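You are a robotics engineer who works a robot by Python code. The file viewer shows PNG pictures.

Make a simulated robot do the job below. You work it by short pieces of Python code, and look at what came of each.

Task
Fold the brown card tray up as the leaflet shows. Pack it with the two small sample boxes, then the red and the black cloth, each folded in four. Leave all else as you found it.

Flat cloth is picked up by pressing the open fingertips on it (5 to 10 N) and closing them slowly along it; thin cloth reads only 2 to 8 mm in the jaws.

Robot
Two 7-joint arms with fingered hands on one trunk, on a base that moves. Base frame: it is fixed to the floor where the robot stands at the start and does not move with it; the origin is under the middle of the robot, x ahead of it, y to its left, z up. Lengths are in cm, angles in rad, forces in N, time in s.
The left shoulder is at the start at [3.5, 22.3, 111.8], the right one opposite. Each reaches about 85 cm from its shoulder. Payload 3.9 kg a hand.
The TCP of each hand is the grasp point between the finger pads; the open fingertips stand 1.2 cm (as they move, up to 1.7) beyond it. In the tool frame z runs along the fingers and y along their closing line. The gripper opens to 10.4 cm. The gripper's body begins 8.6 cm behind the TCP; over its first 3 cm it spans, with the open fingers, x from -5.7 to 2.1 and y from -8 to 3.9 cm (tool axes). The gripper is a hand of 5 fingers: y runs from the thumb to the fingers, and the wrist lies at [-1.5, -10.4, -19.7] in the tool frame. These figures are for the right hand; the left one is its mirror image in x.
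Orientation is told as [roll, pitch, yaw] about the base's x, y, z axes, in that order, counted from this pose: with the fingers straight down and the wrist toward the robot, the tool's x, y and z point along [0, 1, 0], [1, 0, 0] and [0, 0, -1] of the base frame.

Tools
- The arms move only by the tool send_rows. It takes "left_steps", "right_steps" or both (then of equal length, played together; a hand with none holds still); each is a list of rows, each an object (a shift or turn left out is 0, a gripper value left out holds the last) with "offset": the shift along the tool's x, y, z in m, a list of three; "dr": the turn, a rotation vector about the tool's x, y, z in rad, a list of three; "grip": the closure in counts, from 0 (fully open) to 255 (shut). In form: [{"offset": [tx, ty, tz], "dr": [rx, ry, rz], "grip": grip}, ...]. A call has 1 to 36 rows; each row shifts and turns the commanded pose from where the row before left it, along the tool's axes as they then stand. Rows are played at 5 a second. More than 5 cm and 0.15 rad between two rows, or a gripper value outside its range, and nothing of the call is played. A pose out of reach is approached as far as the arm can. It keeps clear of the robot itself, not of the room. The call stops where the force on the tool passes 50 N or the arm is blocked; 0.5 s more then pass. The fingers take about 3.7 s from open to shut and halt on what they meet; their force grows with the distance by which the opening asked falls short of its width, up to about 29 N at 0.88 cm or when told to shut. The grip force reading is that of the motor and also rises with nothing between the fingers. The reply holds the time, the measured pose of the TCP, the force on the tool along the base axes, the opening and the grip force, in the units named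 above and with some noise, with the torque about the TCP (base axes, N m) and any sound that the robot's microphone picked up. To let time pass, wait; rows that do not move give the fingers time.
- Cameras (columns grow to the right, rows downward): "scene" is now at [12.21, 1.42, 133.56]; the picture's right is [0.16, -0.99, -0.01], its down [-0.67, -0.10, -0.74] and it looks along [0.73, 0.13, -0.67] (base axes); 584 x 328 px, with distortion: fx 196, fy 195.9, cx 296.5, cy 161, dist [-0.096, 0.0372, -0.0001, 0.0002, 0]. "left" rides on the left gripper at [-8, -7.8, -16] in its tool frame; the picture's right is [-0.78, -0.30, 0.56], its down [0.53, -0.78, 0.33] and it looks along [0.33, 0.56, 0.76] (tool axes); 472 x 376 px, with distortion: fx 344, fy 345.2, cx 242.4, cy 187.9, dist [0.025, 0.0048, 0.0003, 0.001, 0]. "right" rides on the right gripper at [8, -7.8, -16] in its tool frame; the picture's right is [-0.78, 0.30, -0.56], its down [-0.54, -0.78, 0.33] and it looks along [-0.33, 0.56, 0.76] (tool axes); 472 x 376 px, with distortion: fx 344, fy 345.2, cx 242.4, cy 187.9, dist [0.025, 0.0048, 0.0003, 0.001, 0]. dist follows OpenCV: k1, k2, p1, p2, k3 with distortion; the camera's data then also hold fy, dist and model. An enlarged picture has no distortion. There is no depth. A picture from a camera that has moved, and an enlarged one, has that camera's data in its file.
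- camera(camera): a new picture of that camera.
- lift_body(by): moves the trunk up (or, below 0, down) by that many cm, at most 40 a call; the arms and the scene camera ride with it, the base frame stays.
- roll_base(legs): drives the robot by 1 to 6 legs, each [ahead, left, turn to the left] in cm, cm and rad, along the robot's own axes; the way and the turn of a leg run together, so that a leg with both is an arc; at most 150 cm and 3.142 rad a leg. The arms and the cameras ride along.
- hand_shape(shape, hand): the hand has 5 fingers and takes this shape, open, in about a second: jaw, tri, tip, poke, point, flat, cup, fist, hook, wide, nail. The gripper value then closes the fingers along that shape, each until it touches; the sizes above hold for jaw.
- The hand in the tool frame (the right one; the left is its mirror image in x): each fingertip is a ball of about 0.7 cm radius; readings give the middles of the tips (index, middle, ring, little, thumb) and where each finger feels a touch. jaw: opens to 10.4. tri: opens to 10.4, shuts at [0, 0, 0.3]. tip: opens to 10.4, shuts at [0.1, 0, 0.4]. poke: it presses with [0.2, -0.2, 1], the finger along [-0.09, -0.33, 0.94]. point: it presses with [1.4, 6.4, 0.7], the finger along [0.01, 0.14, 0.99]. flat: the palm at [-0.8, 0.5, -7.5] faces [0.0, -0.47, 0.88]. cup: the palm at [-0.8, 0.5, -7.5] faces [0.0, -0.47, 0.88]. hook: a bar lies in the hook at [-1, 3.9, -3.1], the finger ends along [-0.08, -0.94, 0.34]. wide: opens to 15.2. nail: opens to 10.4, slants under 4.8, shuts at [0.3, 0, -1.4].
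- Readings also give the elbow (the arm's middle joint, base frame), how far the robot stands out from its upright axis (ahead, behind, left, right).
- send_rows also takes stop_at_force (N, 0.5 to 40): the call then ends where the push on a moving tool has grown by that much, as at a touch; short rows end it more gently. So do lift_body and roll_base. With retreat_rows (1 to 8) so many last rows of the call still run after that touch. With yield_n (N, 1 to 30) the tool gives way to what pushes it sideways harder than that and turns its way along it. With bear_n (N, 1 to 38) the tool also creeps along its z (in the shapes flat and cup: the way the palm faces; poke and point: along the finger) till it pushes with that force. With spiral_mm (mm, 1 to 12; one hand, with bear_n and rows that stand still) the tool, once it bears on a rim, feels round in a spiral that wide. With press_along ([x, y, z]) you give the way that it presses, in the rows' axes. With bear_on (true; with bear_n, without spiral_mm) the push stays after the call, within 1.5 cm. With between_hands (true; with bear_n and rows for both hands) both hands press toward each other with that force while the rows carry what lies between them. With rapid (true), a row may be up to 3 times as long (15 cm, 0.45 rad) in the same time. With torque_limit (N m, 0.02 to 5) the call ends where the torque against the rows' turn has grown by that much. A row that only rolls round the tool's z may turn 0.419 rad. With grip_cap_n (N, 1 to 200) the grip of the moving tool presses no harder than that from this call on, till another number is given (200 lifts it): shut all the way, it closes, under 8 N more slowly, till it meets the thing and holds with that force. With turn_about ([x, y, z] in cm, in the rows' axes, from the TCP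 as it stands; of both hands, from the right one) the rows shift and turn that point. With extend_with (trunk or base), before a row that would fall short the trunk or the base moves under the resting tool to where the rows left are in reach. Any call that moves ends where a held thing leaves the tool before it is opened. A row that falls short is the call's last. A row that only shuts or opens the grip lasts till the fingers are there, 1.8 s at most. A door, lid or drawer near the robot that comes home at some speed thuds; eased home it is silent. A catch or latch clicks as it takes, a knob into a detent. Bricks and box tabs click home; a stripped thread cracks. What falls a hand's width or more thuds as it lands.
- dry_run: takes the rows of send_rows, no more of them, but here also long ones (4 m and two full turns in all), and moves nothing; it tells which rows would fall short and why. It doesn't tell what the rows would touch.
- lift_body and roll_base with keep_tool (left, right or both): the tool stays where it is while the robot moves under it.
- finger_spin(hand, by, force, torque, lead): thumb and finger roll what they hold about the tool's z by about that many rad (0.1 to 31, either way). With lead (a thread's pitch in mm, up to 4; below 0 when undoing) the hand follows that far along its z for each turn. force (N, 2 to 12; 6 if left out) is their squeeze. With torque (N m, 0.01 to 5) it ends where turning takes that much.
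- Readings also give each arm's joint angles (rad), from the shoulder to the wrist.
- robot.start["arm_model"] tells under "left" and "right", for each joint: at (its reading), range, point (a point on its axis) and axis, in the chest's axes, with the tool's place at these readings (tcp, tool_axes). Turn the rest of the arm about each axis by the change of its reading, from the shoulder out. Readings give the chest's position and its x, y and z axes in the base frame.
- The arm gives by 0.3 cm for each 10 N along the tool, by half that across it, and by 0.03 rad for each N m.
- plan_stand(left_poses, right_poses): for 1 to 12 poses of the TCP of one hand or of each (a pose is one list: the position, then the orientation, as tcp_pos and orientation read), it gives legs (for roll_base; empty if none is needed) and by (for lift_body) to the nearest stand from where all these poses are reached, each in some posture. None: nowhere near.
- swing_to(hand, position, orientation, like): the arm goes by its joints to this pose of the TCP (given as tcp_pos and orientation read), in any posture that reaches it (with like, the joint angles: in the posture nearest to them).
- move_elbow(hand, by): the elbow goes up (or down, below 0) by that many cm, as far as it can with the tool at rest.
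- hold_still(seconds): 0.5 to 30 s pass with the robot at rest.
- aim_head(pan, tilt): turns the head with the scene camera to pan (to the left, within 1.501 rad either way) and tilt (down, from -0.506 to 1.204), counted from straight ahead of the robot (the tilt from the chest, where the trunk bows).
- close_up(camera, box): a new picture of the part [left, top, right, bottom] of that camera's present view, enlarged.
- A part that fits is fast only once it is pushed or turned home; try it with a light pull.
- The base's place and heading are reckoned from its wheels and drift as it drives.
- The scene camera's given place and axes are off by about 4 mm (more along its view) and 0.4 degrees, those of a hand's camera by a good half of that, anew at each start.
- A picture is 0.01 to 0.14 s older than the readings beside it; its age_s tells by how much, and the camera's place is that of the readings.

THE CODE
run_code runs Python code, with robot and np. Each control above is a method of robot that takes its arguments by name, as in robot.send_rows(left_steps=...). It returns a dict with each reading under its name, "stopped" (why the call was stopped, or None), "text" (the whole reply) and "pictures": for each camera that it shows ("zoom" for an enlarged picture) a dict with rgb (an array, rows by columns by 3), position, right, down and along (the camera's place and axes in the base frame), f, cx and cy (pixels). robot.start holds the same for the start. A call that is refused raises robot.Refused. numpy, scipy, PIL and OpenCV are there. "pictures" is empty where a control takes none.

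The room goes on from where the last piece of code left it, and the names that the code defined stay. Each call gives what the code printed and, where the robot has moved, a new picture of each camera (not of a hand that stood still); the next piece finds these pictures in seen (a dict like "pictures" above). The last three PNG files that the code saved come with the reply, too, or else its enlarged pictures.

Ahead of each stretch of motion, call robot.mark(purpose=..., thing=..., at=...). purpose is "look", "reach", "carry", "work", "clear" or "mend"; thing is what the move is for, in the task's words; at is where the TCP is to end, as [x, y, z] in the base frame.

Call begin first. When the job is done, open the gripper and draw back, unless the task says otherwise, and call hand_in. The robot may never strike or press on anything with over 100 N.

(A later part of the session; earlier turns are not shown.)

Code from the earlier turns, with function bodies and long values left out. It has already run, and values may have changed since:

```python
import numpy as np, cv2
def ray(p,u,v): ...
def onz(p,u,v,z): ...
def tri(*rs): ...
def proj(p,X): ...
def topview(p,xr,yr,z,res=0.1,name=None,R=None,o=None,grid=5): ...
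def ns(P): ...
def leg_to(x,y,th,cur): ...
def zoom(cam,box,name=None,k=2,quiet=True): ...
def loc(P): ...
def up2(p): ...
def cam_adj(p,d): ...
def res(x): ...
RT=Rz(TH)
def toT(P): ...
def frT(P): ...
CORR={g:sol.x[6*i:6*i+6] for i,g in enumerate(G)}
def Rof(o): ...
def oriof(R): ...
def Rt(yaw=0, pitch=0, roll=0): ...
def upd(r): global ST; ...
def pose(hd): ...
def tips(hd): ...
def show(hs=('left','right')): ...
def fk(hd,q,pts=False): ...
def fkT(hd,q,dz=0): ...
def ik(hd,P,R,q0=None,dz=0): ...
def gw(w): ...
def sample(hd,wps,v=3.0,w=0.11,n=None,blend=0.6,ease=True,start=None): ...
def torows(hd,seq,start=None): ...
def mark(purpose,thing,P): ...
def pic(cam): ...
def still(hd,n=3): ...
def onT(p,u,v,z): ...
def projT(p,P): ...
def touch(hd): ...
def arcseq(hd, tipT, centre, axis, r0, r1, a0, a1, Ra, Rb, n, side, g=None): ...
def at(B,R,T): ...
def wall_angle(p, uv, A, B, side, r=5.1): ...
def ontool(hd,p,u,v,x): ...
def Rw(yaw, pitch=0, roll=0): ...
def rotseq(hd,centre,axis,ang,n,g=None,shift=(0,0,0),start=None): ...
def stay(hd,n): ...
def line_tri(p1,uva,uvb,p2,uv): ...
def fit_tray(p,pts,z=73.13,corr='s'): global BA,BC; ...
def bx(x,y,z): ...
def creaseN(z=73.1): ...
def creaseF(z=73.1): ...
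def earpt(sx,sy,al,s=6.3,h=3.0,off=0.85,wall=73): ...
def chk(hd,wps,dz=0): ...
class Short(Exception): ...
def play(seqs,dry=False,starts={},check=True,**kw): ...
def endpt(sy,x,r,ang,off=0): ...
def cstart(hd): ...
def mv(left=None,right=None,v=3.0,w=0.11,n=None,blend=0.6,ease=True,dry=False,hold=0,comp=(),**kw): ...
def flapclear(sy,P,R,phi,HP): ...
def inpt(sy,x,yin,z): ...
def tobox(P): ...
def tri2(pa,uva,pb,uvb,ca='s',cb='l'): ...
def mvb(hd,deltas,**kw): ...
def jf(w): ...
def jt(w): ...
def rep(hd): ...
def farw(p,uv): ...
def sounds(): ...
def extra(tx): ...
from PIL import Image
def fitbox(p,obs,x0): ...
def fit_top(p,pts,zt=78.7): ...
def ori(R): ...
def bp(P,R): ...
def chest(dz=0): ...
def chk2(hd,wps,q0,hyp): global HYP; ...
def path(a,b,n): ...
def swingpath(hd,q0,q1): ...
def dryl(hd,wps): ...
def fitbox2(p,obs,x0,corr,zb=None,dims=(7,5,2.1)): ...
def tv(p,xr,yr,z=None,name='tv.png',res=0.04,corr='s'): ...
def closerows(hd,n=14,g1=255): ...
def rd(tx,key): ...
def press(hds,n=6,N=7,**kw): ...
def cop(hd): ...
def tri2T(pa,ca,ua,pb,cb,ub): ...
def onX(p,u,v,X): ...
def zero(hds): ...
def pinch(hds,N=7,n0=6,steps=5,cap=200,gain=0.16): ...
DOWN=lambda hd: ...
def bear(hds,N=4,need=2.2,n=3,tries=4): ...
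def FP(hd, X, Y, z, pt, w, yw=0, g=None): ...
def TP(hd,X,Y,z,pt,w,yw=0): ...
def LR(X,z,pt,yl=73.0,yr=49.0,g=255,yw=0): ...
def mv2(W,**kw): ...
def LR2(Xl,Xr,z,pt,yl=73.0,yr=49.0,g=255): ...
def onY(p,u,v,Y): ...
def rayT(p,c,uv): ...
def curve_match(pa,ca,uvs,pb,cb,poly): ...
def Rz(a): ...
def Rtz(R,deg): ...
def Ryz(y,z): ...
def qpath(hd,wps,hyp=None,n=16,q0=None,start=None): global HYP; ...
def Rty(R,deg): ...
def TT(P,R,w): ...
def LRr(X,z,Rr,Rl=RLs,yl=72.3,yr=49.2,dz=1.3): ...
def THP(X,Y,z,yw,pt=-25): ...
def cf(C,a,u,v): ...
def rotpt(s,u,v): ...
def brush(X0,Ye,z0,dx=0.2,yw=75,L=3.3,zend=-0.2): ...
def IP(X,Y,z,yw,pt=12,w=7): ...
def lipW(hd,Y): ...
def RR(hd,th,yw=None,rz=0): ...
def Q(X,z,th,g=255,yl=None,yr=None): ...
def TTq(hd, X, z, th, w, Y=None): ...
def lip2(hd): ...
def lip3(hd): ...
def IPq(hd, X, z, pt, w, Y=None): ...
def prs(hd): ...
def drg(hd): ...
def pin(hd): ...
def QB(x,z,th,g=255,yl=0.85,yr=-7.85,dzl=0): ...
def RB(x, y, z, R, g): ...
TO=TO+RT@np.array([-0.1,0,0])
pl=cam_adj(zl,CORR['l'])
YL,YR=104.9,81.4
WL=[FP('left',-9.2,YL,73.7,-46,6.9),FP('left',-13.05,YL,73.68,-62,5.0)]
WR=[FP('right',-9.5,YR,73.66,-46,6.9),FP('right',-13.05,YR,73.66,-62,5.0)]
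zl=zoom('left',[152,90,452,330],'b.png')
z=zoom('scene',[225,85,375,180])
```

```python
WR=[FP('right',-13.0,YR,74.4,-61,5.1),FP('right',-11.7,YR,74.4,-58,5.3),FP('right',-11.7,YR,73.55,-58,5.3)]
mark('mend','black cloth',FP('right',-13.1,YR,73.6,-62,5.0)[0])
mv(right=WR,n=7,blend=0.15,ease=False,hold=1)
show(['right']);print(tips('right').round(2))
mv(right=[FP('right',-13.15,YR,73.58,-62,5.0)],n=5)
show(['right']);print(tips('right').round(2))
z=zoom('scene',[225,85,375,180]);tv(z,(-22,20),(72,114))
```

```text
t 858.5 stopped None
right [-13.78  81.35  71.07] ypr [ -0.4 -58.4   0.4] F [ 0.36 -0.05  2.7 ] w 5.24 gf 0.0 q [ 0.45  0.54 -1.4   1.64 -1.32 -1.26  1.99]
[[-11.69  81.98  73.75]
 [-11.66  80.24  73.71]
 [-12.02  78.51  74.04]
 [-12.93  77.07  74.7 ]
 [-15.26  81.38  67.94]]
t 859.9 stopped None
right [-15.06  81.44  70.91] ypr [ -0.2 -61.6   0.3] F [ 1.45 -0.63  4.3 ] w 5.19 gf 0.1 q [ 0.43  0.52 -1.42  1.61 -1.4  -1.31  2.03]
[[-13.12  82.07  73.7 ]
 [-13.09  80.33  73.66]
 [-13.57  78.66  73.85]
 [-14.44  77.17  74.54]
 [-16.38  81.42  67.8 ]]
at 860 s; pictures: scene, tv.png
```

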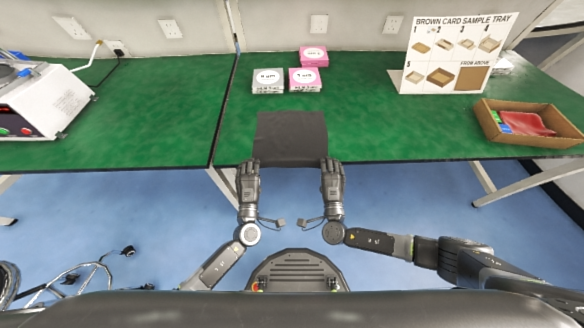

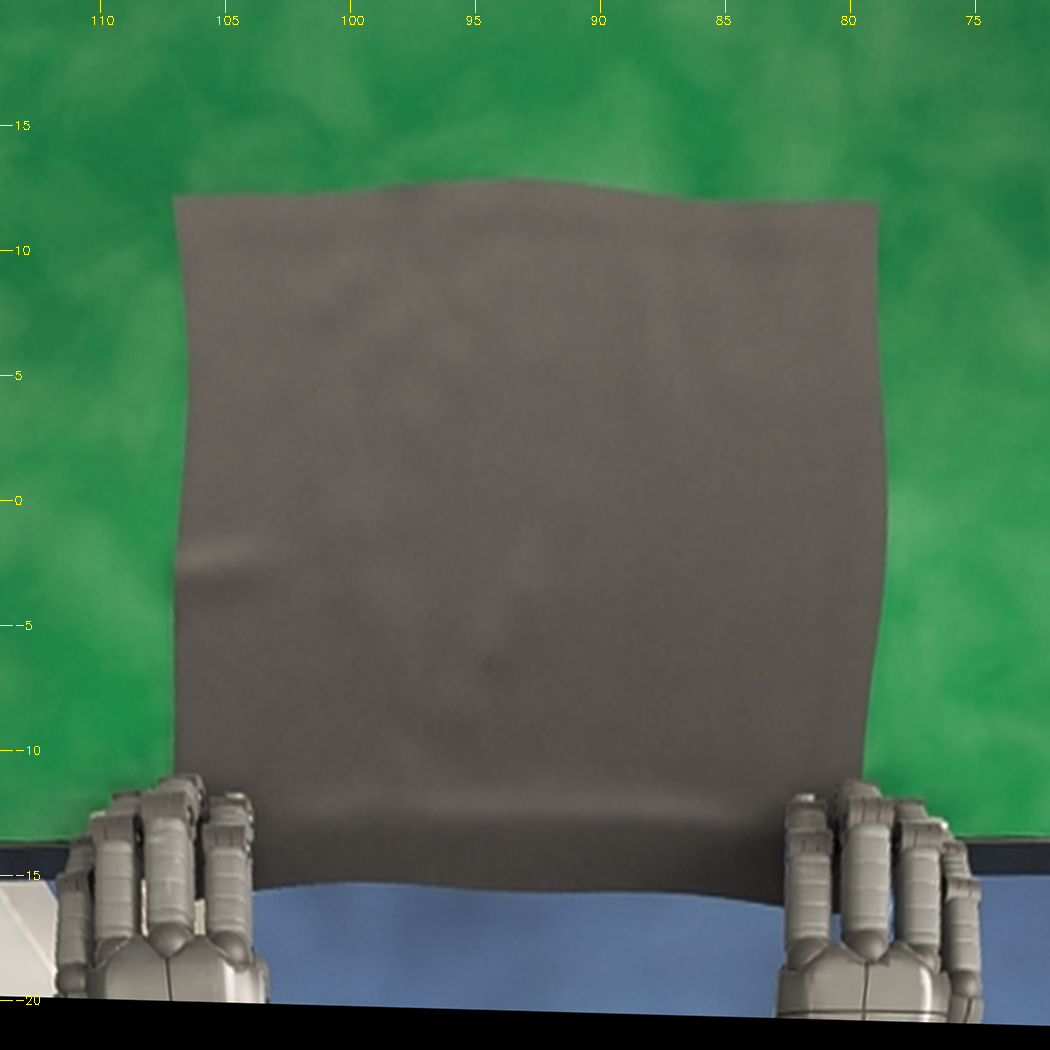

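```python
def pinB(hd,Y): return [FP(hd,-13.3,Y,73.72,-69,3.0),FP(hd,-13.4,Y,73.78,-68,1.9),([-14.45,Y,73.15],Rt(0,-66),gw(1.1)),([-14.6,Y,73.6],Rt(0,-63),255)]
mark('reach','black cloth',[-14.6,YR,73.6])
mv(left=pinB('left',YL),right=pinB('right',YR),n=11,hold=4,blend=0.2,grip_cap_n=10)
show();print(tips('left').round(2),tips('right').round(2))
zr=zoom('right',[120,130,340,330],'a.png');zl=zoom('left',[132,130,352,330],'b.png')
```

```text
t 863.7 stopped None
left [-14.57 104.9   73.63] ypr [ -0.4 -63.3   0.6] F [ 0.79 -0.17  3.2 ] w 0.0 gf 10.1 q [-0.12  0.31 -0.58  1.73 -1.93 -0.73  2.08]
right [-14.55  81.45  73.54] ypr [  0.  -63.3  -0.1] F [0.47 0.52 2.  ] w 0.0 gf 10.2 q [ 0.45  0.55 -1.42  1.68 -1.39 -1.32  1.98]
[[-13.84 104.15  74.05]
 [-14.03 105.97  73.66]
 [-14.44 107.53  73.63]
 [-15.58 109.11  74.22]
 [-14.56 104.84  73.15]] [[-13.79  81.9   73.9 ]
 [-13.75  80.36  73.71]
 [-14.47  78.62  73.58]
 [-15.56  77.27  74.3 ]
 [-14.41  81.35  72.8 ]]
at 864 s; pictures: scene, right, left, a.png, b.png
```

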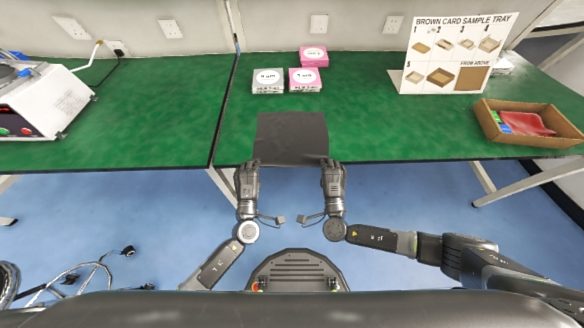

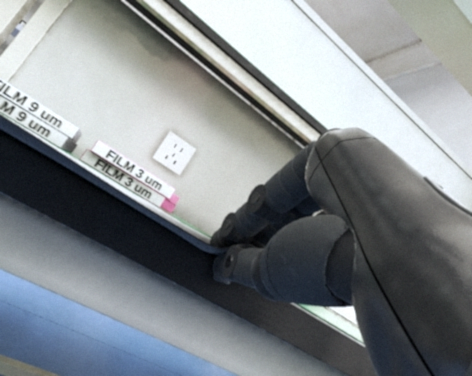

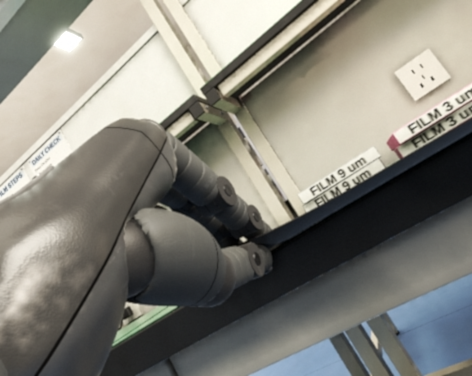

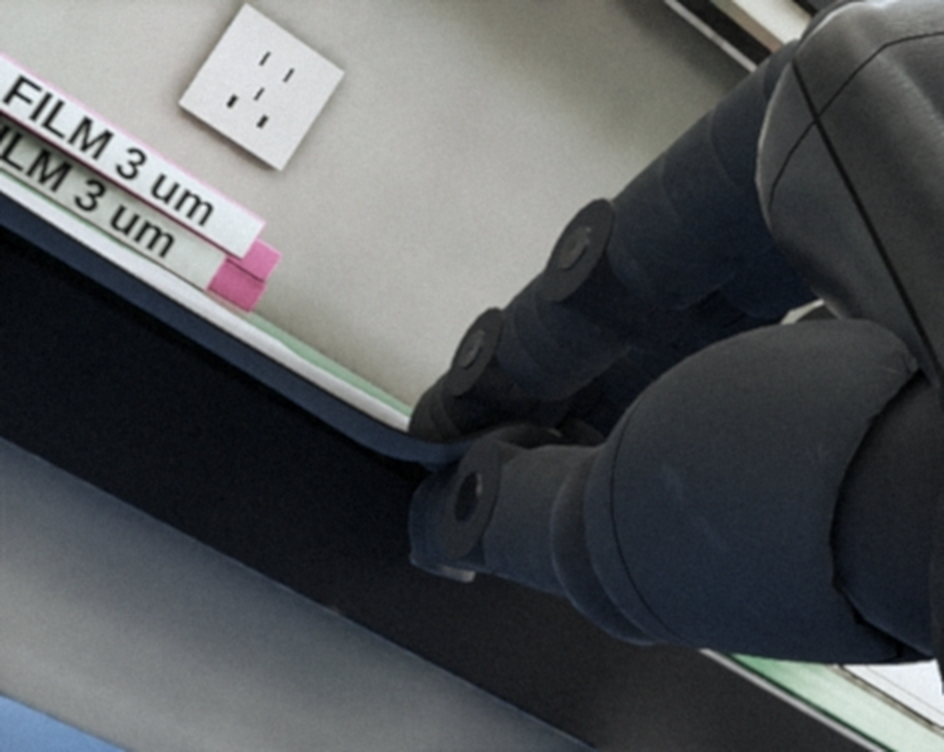

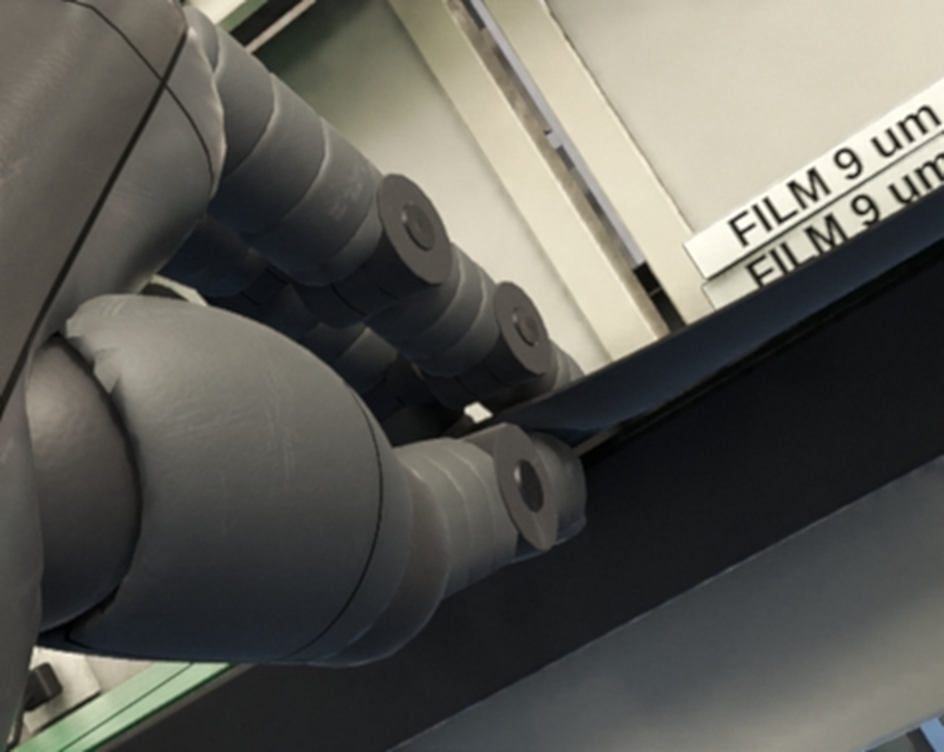

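```python
YL,YR=105.0,81.3
def K(X,z,pt,g=255): return LR(X,z,pt,YL,YR,g)
mark('work','black cloth',[-6,YR,102.5])
mv2([K(-13.9,77,-58),K(-9.5,89,-40),K(-6,102.5,-17)],v=2.0)
show()
z=zoom('scene',[205,55,395,185],'a.png')
```

```text
t 868.0 stopped None
left [ -5.68 104.99 102.3 ] ypr [ -0.1 -16.5  -0.3] F [ 0.5  -2.59 -0.2 ] w 0.0 gf 9.9 q [ 0.96  0.23 -0.4   2.06  0.18 -1.91  0.5 ]
right [ -5.71  81.44 102.41] ypr [  0.2 -16.6   0.1] F [-0.16  2.82  1.  ] w 0.0 gf 10.0 q [ 1.23  0.43 -0.82  1.99  0.46 -1.77  0.91]
at 868 s; pictures: scene, right, left, a.png
```

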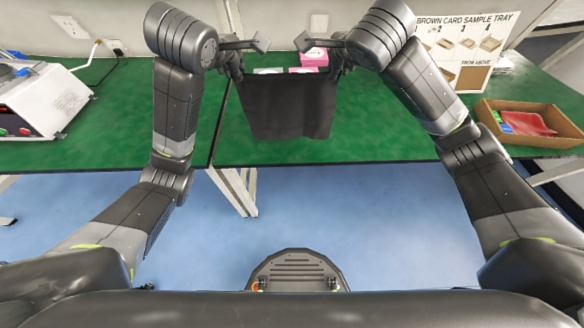

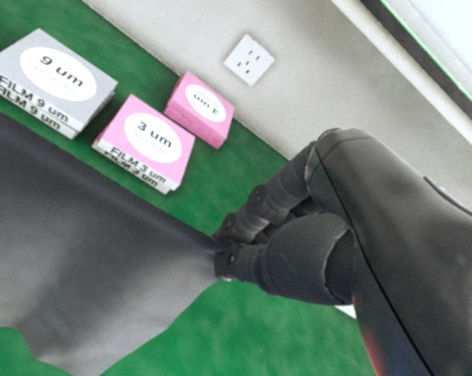

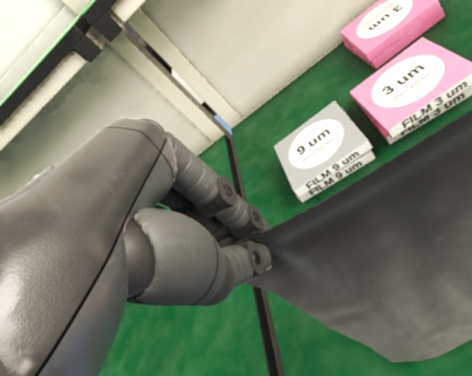

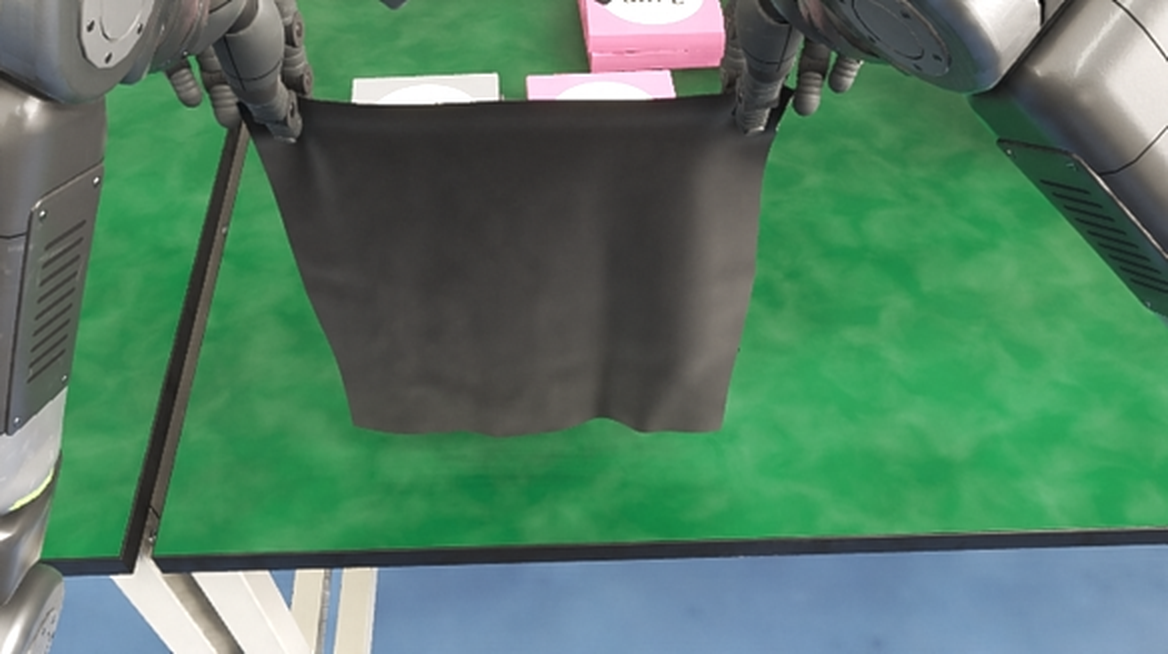

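```python
mark('work','black cloth',[9.4,YR,85])
mv2([K(-5.8,100.8,-17),K(-4.2,98.5,-17),K(7,87.8,-16),K(9.4,85,-16)],v=1.5)
show()
z=zoom('scene',[215,75,385,185],'a.png');tv(z,(-22,20),(72,114))
```

```text
t 872.5 stopped None
left [  9.44 104.91  84.96] ypr [ -0.1 -16.   -0. ] F [ 0.4  -3.45 -0.1 ] w 0.0 gf 10.1 q [ 0.9   0.22 -0.54  1.36  0.12 -1.15  0.53]
right [ 9.44 81.26 85.04] ypr [ -0.  -15.9  -0.3] F [-0.22  3.95  1.1 ] w 0.0 gf 10.1 q [ 1.11  0.29 -0.97  1.27  0.29 -1.09  0.83]
at 873 s; pictures: scene, right, left, a.png, tv.png
```

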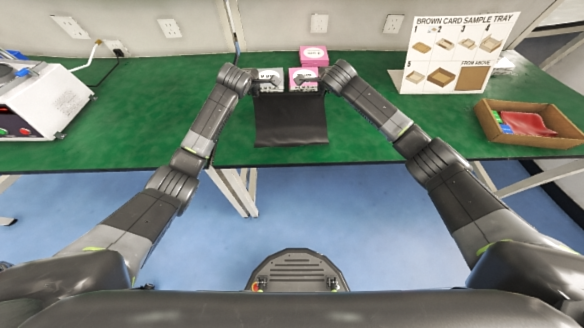

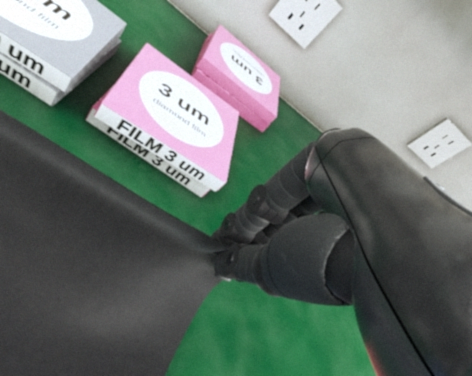

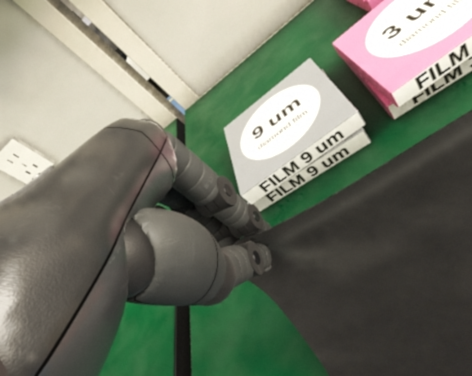

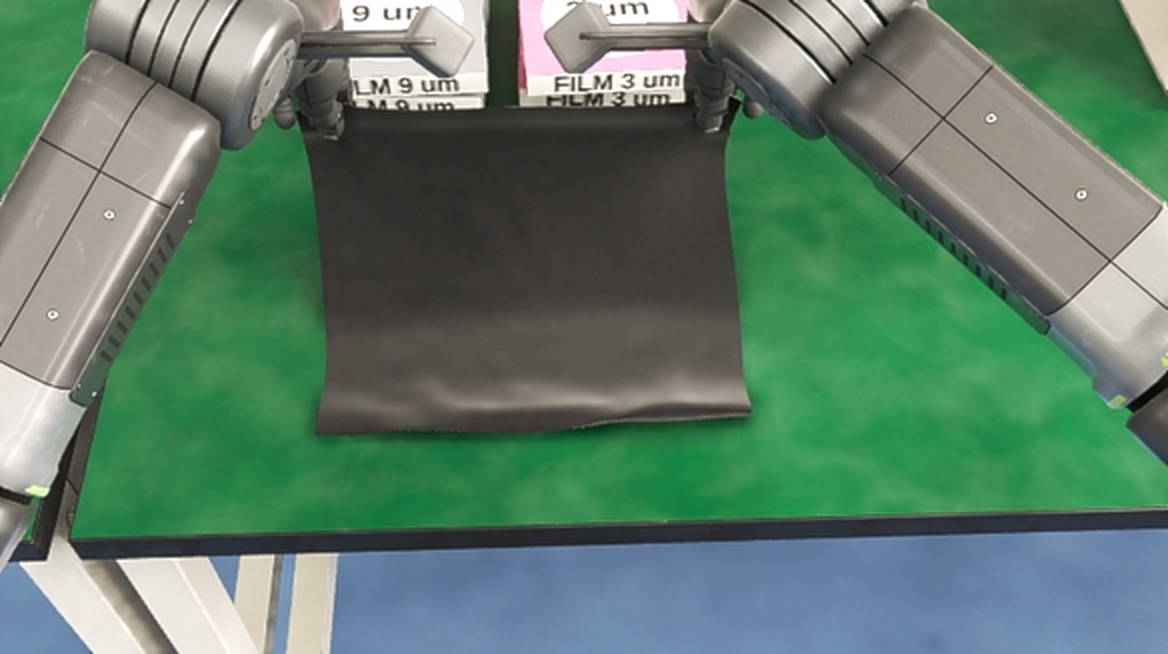

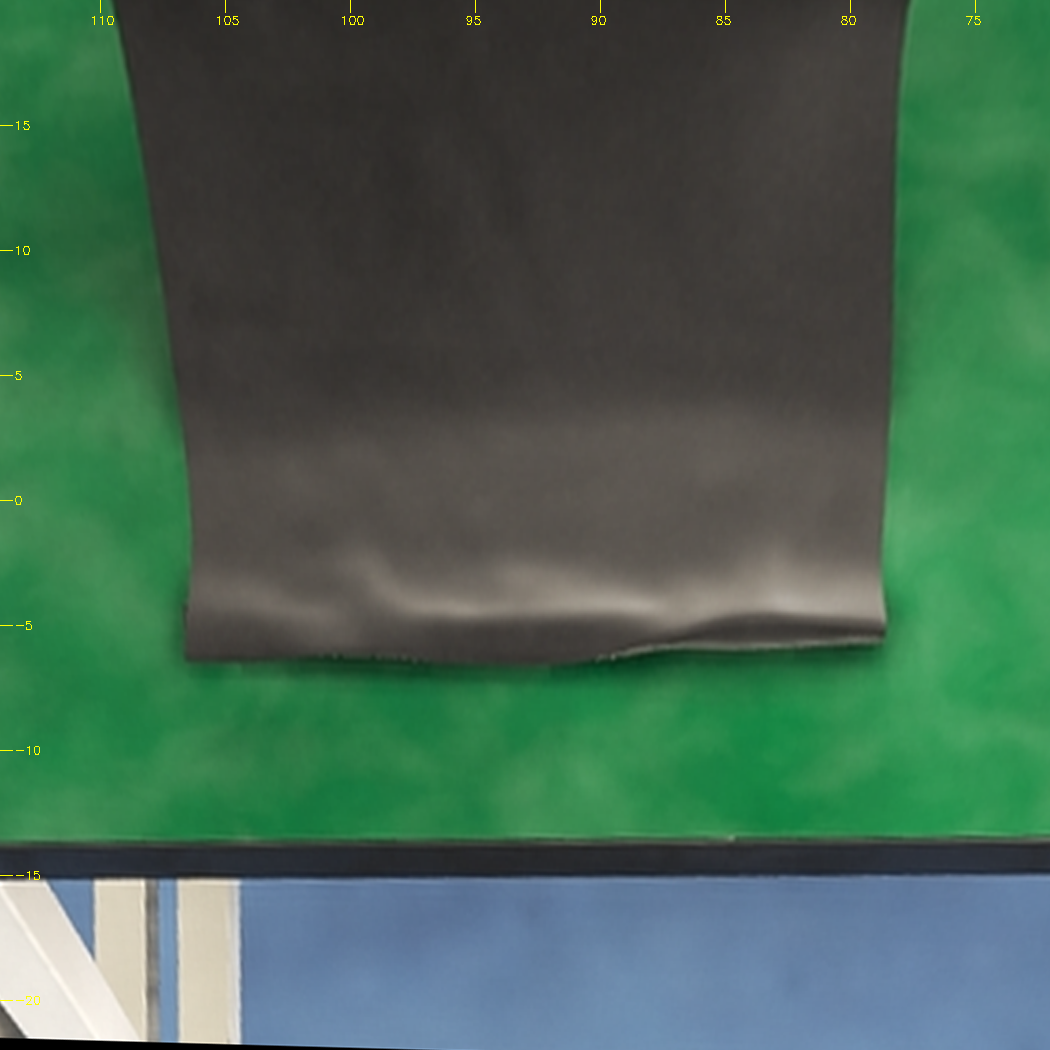

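```python
z1=zoom('scene',[245,130,340,160],'a.png')
z2=zoom('scene',[300,130,345,155],'b.png')
im=np.clip((z1['rgb'].astype(float)/255)**0.6*300,0,255).astype('uint8');Image.fromarray(im).save('c.png')
```

```text
at 873 s; pictures: a.png, b.png, c.png
```

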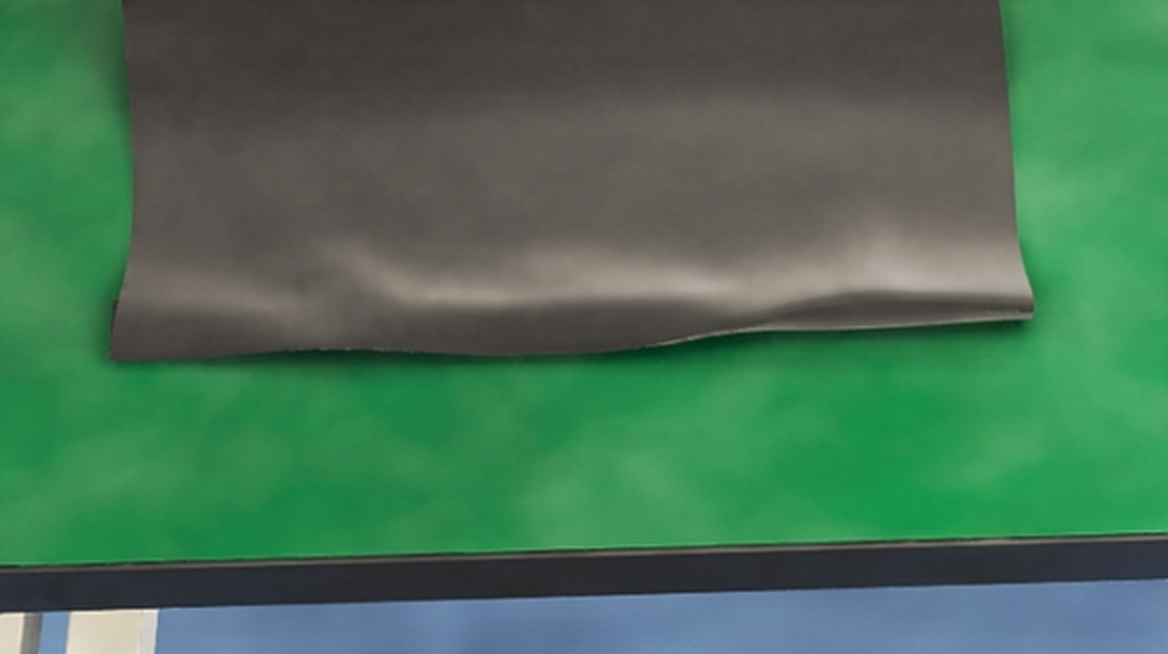

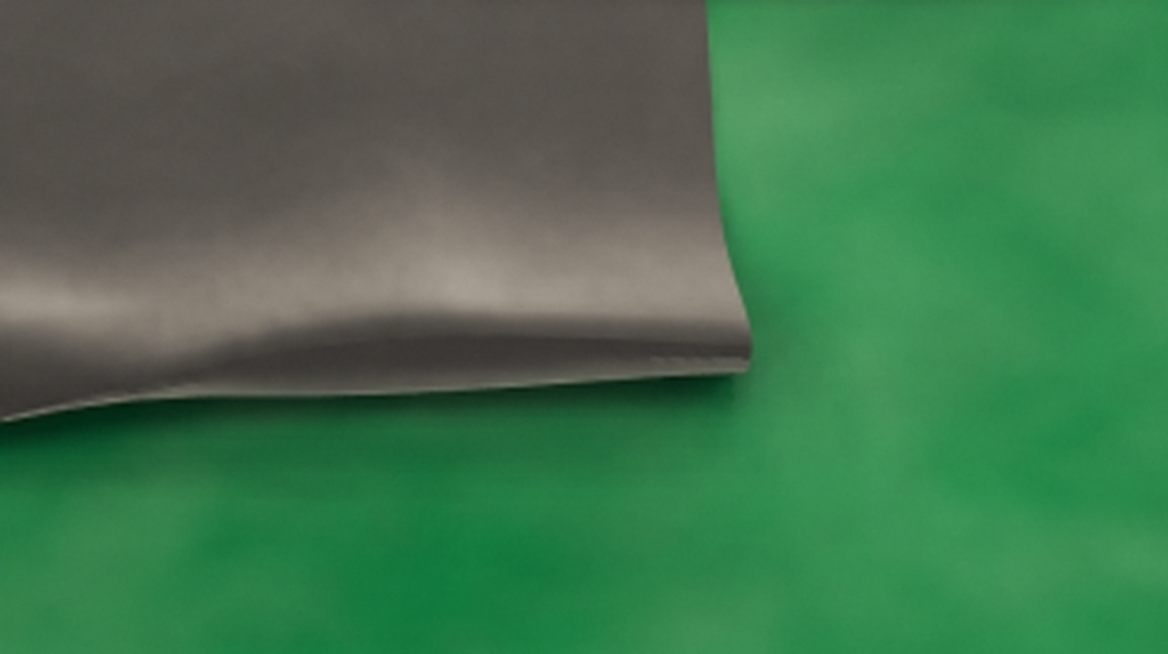

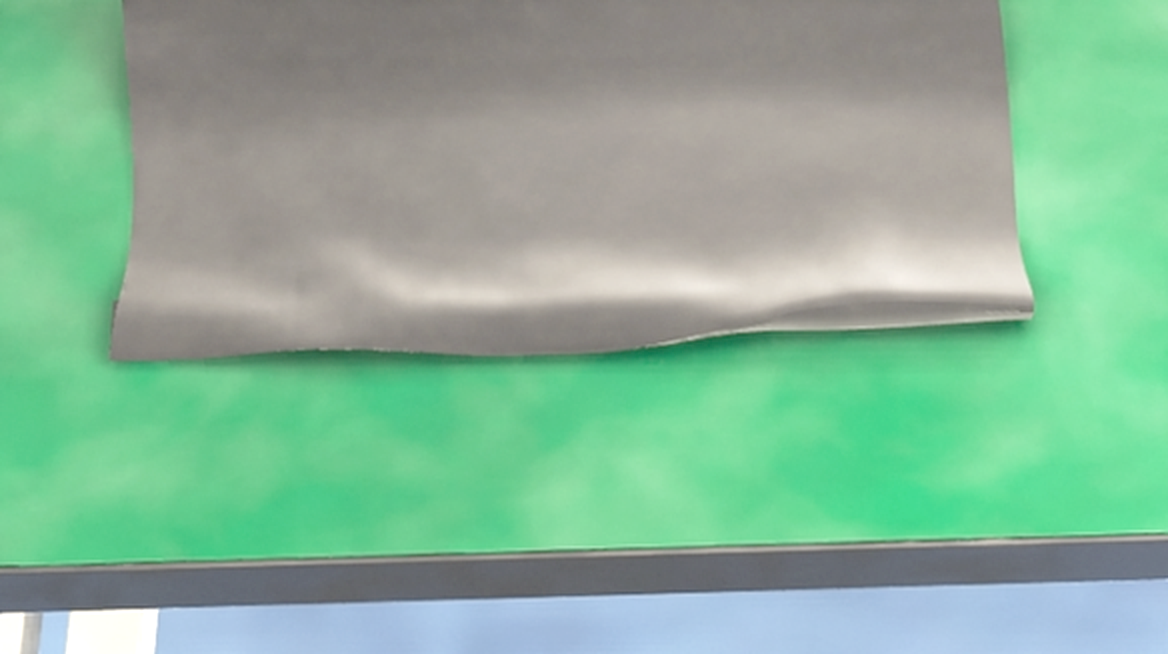

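```python
W=[K(2,93.5,-22),K(-5,101,-28),K(-16.5,100,-32)]
mark('mend','black cloth',[-16.5,YR,100])
mv2(W,v=1.7,dry=True)
mv2(W,v=1.7)
show()
z=zoom('scene',[195,55,405,190],'a.png')
```

```text
left hand would fall short: row 20, 21 (row 20: joint 4 at its end (1 is at the shoulder); short by 1.1 cm and 0.0 rad; the last pose is in reach with the trunk moved by 5.0 cm; with extend_with the robot looks for a place from which the rows are in reach)
left fingertips at the last pose, as now bent (base frame): [[41.3, -9.2, 99.9], [39.7, -8.1, 99.9], [38.3, -7.2, 100.0], [36.9, -6.4, 101.1], [40.0, -9.4, 99.6]]
right fingertips at the last pose, as now bent (base frame): [[55.9, -26.0, 99.8], [57.2, -27.4, 99.7], [57.8, -29.1, 100.0], [58.4, -30.5, 101.1], [55.9, -27.3, 99.4]]
left hand would fall short: row 20, 21 (row 20: joint 4 at its end (1 is at the shoulder); short by 1.1 cm and 0.0 rad; the last pose is in reach with the trunk moved by 5.0 cm; with extend_with the robot looks for a place from which the rows are in reach)
left fingertips at the last pose, as now bent (base frame): [[41.3, -9.2, 99.9], [39.7, -8.1, 99.9], [38.3, -7.2, 100.0], [36.9, -6.4, 101.1], [40.0, -9.4, 99.6]]
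right fingertips at the last pose, as now bent (base frame): [[55.9, -26.0, 99.8], [57.2, -27.4, 99.7], [57.8, -29.1, 100.0], [58.4, -30.5, 101.1], [55.9, -27.3, 99.4]]
Traceback (most recent call last):
  File "code291", line 4, in <module>
    mv2(W,v=1.7)
    ~~~^^^^^^^^^
  File "code167", line 2, in mv2
    def mv2(W,**kw): return mv(left=[w[0] for w in W],right=[w[1] for w in W],**kw)
                            ~~^^^^^^^^^^^^^^^^^^^^^^^^^^^^^^^^^^^^^^^^^^^^^^^^^^^^^
  File "code55", line 12, in mv
    return play(seqs,dry,starts=s0,**kw)
  File "code45", line 11, in play
    if 'every row is in reach' not in tx: print(tx);raise Short()
                                                    ^^^^^^^^^^^^^
Short
at 873 s; pictures: scene
```

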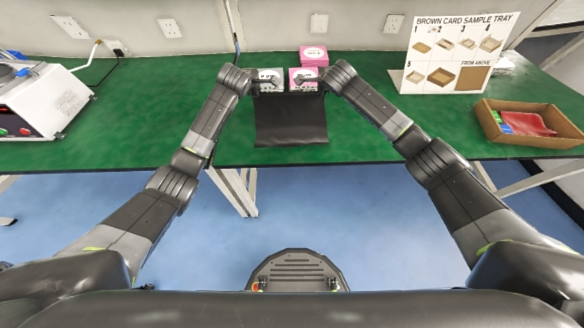

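```python
for pt,X,zz_ in [(-22,-16.2,99.6),(-18,-16.2,99.6),(-25,-15.8,99.3)]:
    W=[K(2,93.5,-19),K(-5,101,pt),K(X,zz_,pt),K(X+0.5,93.5,pt),K(-8,90.3,-20)]
    print(pt);mv2(W,v=2.2,dry=True)
```

```text
-22
every row is in reach
left fingertips at the last pose, as now bent (base frame): [[47.6, -3.5, 90.0], [46.0, -2.4, 90.1], [44.6, -1.5, 90.3], [43.4, -0.6, 91.5], [46.3, -3.7, 89.9]]
right fingertips at the last pose, as now bent (base frame): [[62.3, -20.3, 90.0], [63.6, -21.7, 89.9], [64.2, -23.4, 90.3], [65.0, -24.6, 91.5], [62.1, -21.6, 89.7]]
-18
every row is in reach
left fingertips at the last pose, as now bent (base frame): [[47.6, -3.5, 90.0], [46.0, -2.4, 90.1], [44.6, -1.5, 90.3], [43.4, -0.6, 91.5], [46.3, -3.8, 89.9]]
right fingertips at the last pose, as now bent (base frame): [[62.3, -20.3, 90.0], [63.6, -21.7, 89.9], [64.2, -23.5, 90.3], [64.9, -24.6, 91.5], [62.1, -21.7, 89.7]]
-25
every row is in reach
left fingertips at the last pose, as now bent (base frame): [[47.6, -3.5, 90.0], [46.0, -2.4, 90.1], [44.6, -1.5, 90.3], [43.4, -0.6, 91.5], [46.3, -3.7, 89.9]]
right fingertips at the last pose, as now bent (base frame): [[62.3, -20.3, 90.0], [63.6, -21.7, 89.9], [64.2, -23.4, 90.3], [65.0, -24.6, 91.5], [62.1, -21.7, 89.7]]
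at 873 s; pictures: scene
```

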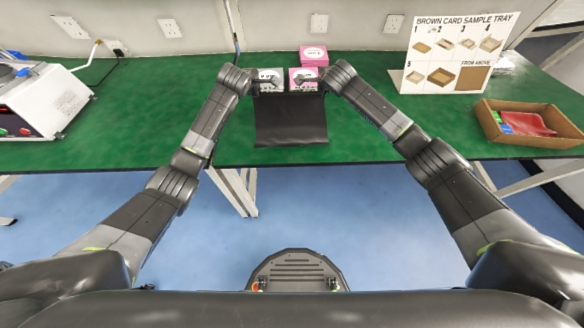

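```python
mark('mend','black cloth',[-16.3,YR,99.6])
mv2([K(2,93.5,-19),K(-5,101.3,-22),K(-16.3,100.0,-22)],v=1.7)
show()
z=zoom('scene',[195,55,405,190],'a.png')
```

```text
t 877.4 stopped None
left [-16.29 105.02  99.94] ypr [ -0.1 -22.    0.3] F [ 0.24 -4.38  0.  ] w 0.0 gf 10.1 q [ 0.95  0.52 -0.7   2.49  0.28 -2.01  0.94]
right [-16.32  81.31  99.81] ypr [ -0.  -21.9   0. ] F [-0.18  4.59  1.1 ] w 0.0 gf 10.1 q [ 1.09  0.5  -0.9   2.43  0.32 -1.97  1.09]
at 878 s; pictures: scene, right, left, a.png
```

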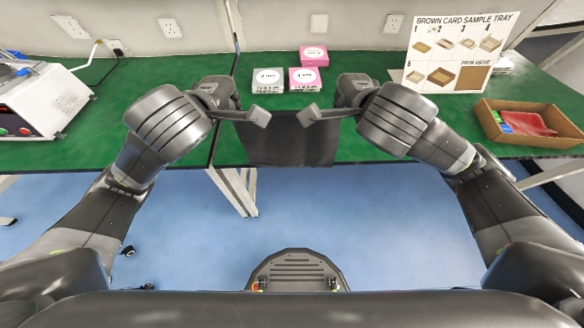

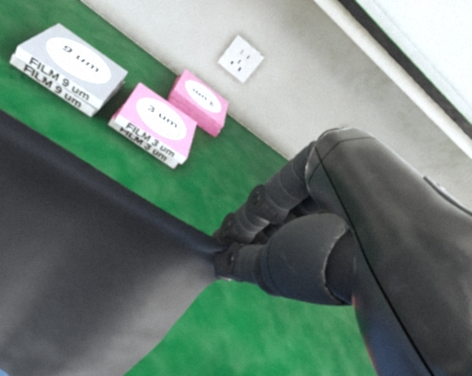

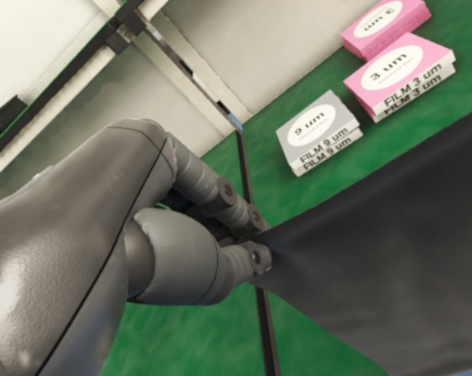

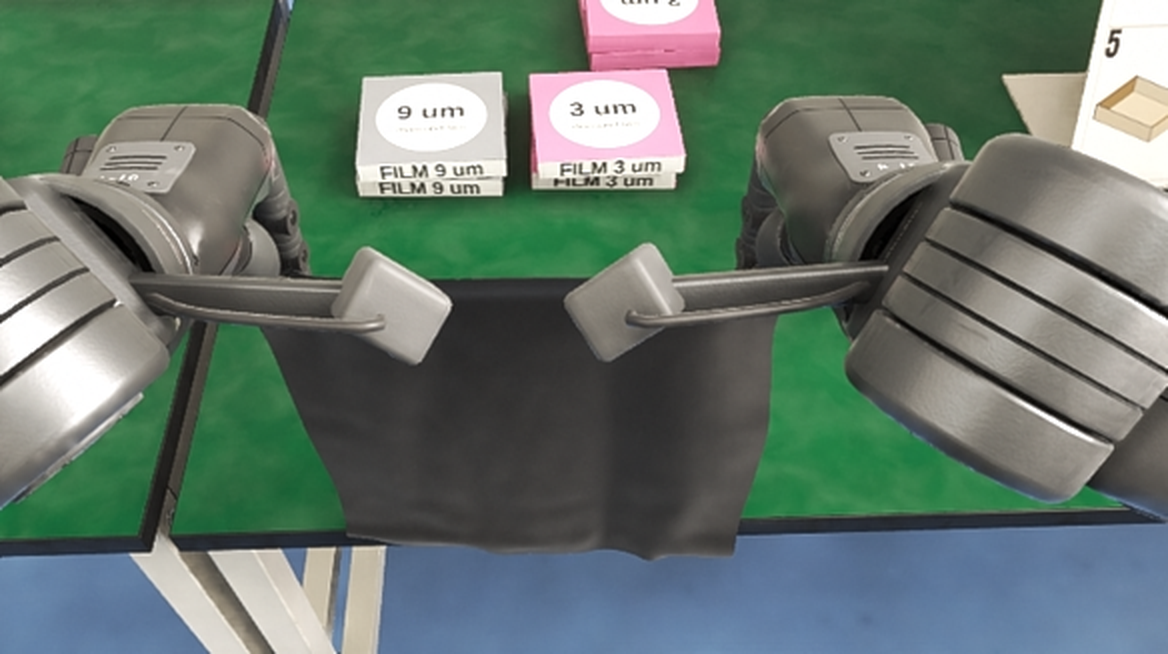

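```python
z1=zoom('scene',[245,150,340,180])
im=np.clip((z1['rgb'].astype(float)/255)**0.6*300,0,255).astype('uint8');Image.fromarray(im).save('c.png')
pz=cam_adj(z,CORR['s'])
for uv in [(347,535),(500,552),(620,550),(655,559),(735,555)]: print(onT(pz,*uv,73.4).round(1))
for pt,X in [(-14,-18.3),(-10,-19)]:
    print(pt);mv2([K(X,98.5,pt),K(X+1,93.5,pt),K(-8,90.3,-16)],v=1.7,dry=True)
```

```text
[-14.3 107.3  73.4]
[-16.1  95.9  73.4]
[-16.2  87.1  73.4]
[-17.   84.6  73.4]
[-16.9  78.7  73.4]
-14
every row is in reach
left fingertips at the last pose, as now bent (base frame): [[47.6, -3.6, 90.1], [46.0, -2.5, 90.1], [44.7, -1.5, 90.3], [43.5, -0.6, 91.6], [46.3, -3.8, 90.0]]
right fingertips at the last pose, as now bent (base frame): [[62.3, -20.3, 90.1], [63.5, -21.8, 90.0], [64.2, -23.4, 90.5], [65.0, -24.6, 91.7], [62.1, -21.6, 89.9]]
-10
every row is in reach
left fingertips at the last pose, as now bent (base frame): [[47.6, -3.6, 90.1], [46.0, -2.5, 90.1], [44.6, -1.5, 90.3], [43.4, -0.6, 91.6], [46.3, -3.8, 90.0]]
right fingertips at the last pose, as now bent (base frame): [[62.3, -20.3, 90.1], [63.5, -21.8, 90.0], [64.2, -23.4, 90.5], [65.0, -24.6, 91.7], [62.1, -21.6, 89.9]]
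at 880 s; pictures: scene, c.png
```

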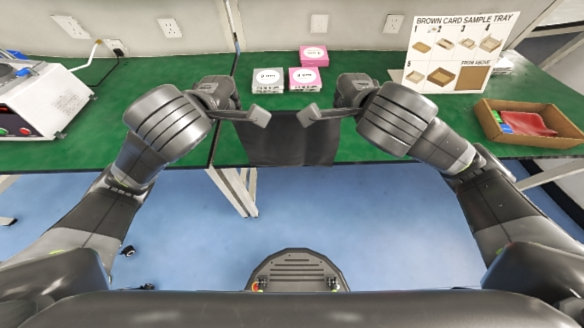

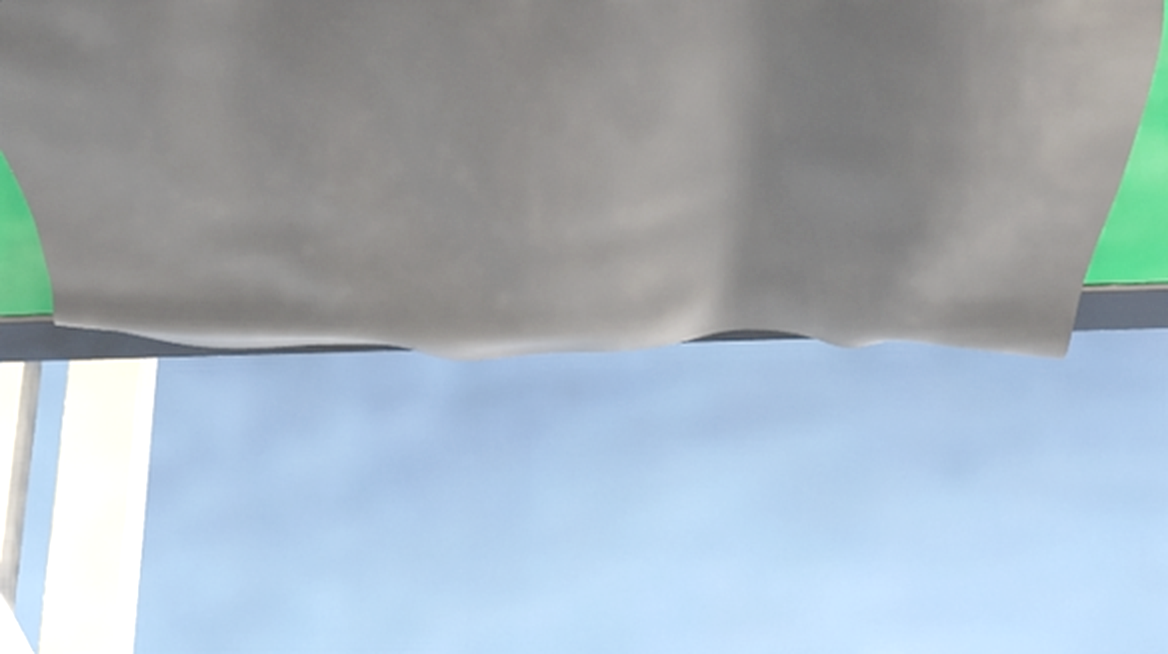

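```python
mark('mend','black cloth',[-17.5,YR,93.5])
mv2([K(-18.3,99.4,-14),K(-17.8,93.5,-14)],v=1.5,blend=0.4)
show()
z1=zoom('scene',[215,120,375,200])
im=np.clip((z1['rgb'].astype(float)/255)**0.6*300,0,255).astype('uint8');Image.fromarray(im).save('c.png')
```

```text
t 881.9 stopped None
left [-17.81 105.01  93.62] ypr [ -0.  -14.   -0.1] F [ 0.3  -4.16  0.2 ] w 0.0 gf 10.2 q [ 1.11  0.76 -1.07  2.47  0.47 -1.83  1.3 ]
right [-17.79  81.32  93.64] ypr [  0.2 -14.3   0.2] F [-0.12  4.81  0.8 ] w 0.0 gf 10.0 q [ 1.2   0.64 -1.17  2.41  0.46 -1.83  1.34]
at 882 s; pictures: scene, right, left, c.png
```

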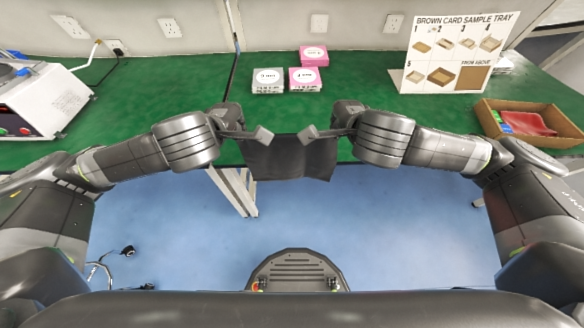

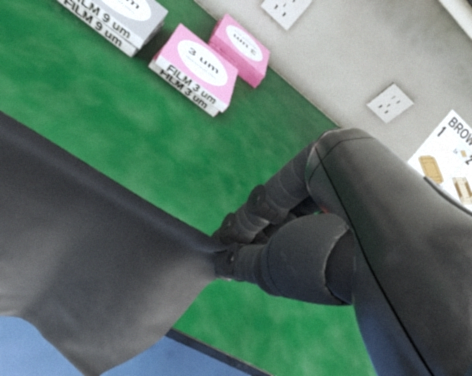

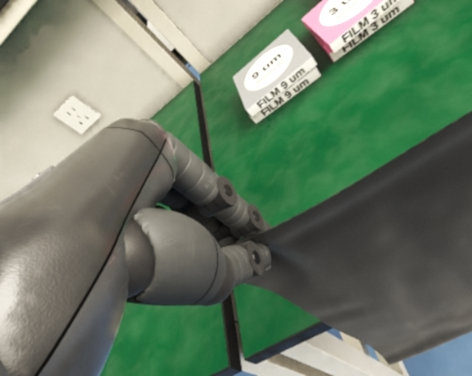

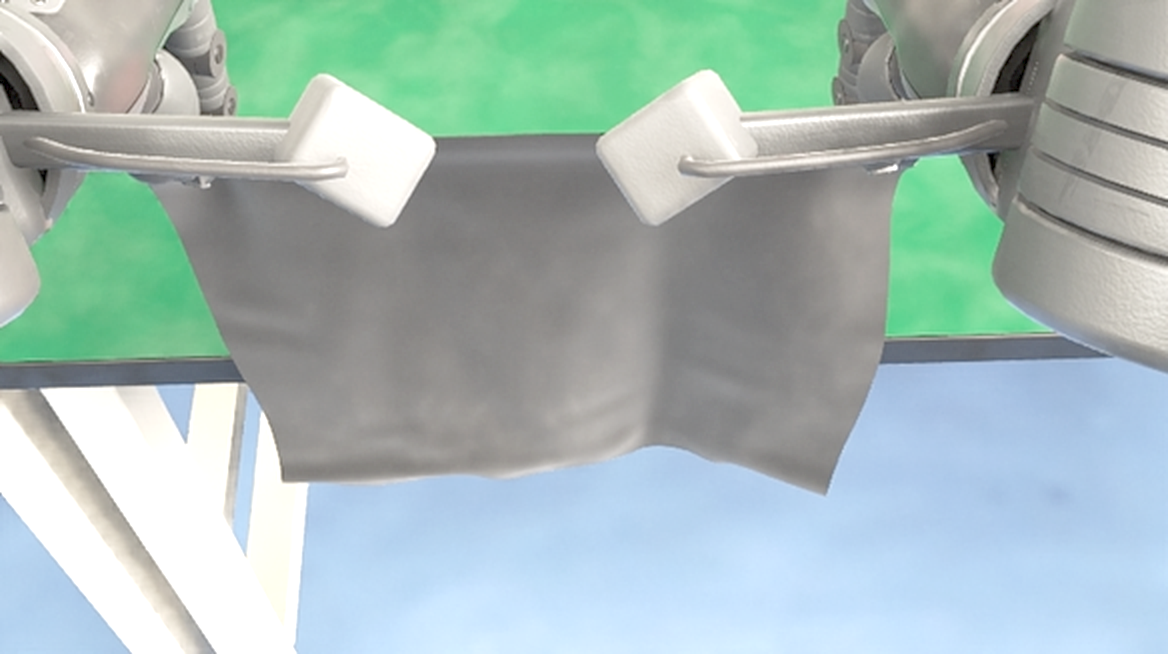

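```python
mark('work','black cloth',[12,YR,85])
mv2([K(-8,90,-15),K(4,86,-16),K(12,85,-16)],v=1.6)
show()
z=zoom('scene',[215,75,385,185],'a.png');tv(z,(-22,20),(72,114))
```

```text
t 887.0 stopped None
left [ 11.92 104.88  85.03] ypr [ -0.  -15.8  -0.1] F [ 0.25 -3.31  0.1 ] w 0.0 gf 10.1 q [ 1.23  0.42 -1.14  1.22  0.43 -0.99  0.91]
right [11.92 81.24 84.93] ypr [ -0.1 -15.7   0.1] F [-0.22  3.95  1.2 ] w 0.0 gf 9.8 q [ 1.27  0.3  -1.2   1.13  0.44 -0.97  0.93]
at 887 s; pictures: scene, right, left, a.png, tv.png
```

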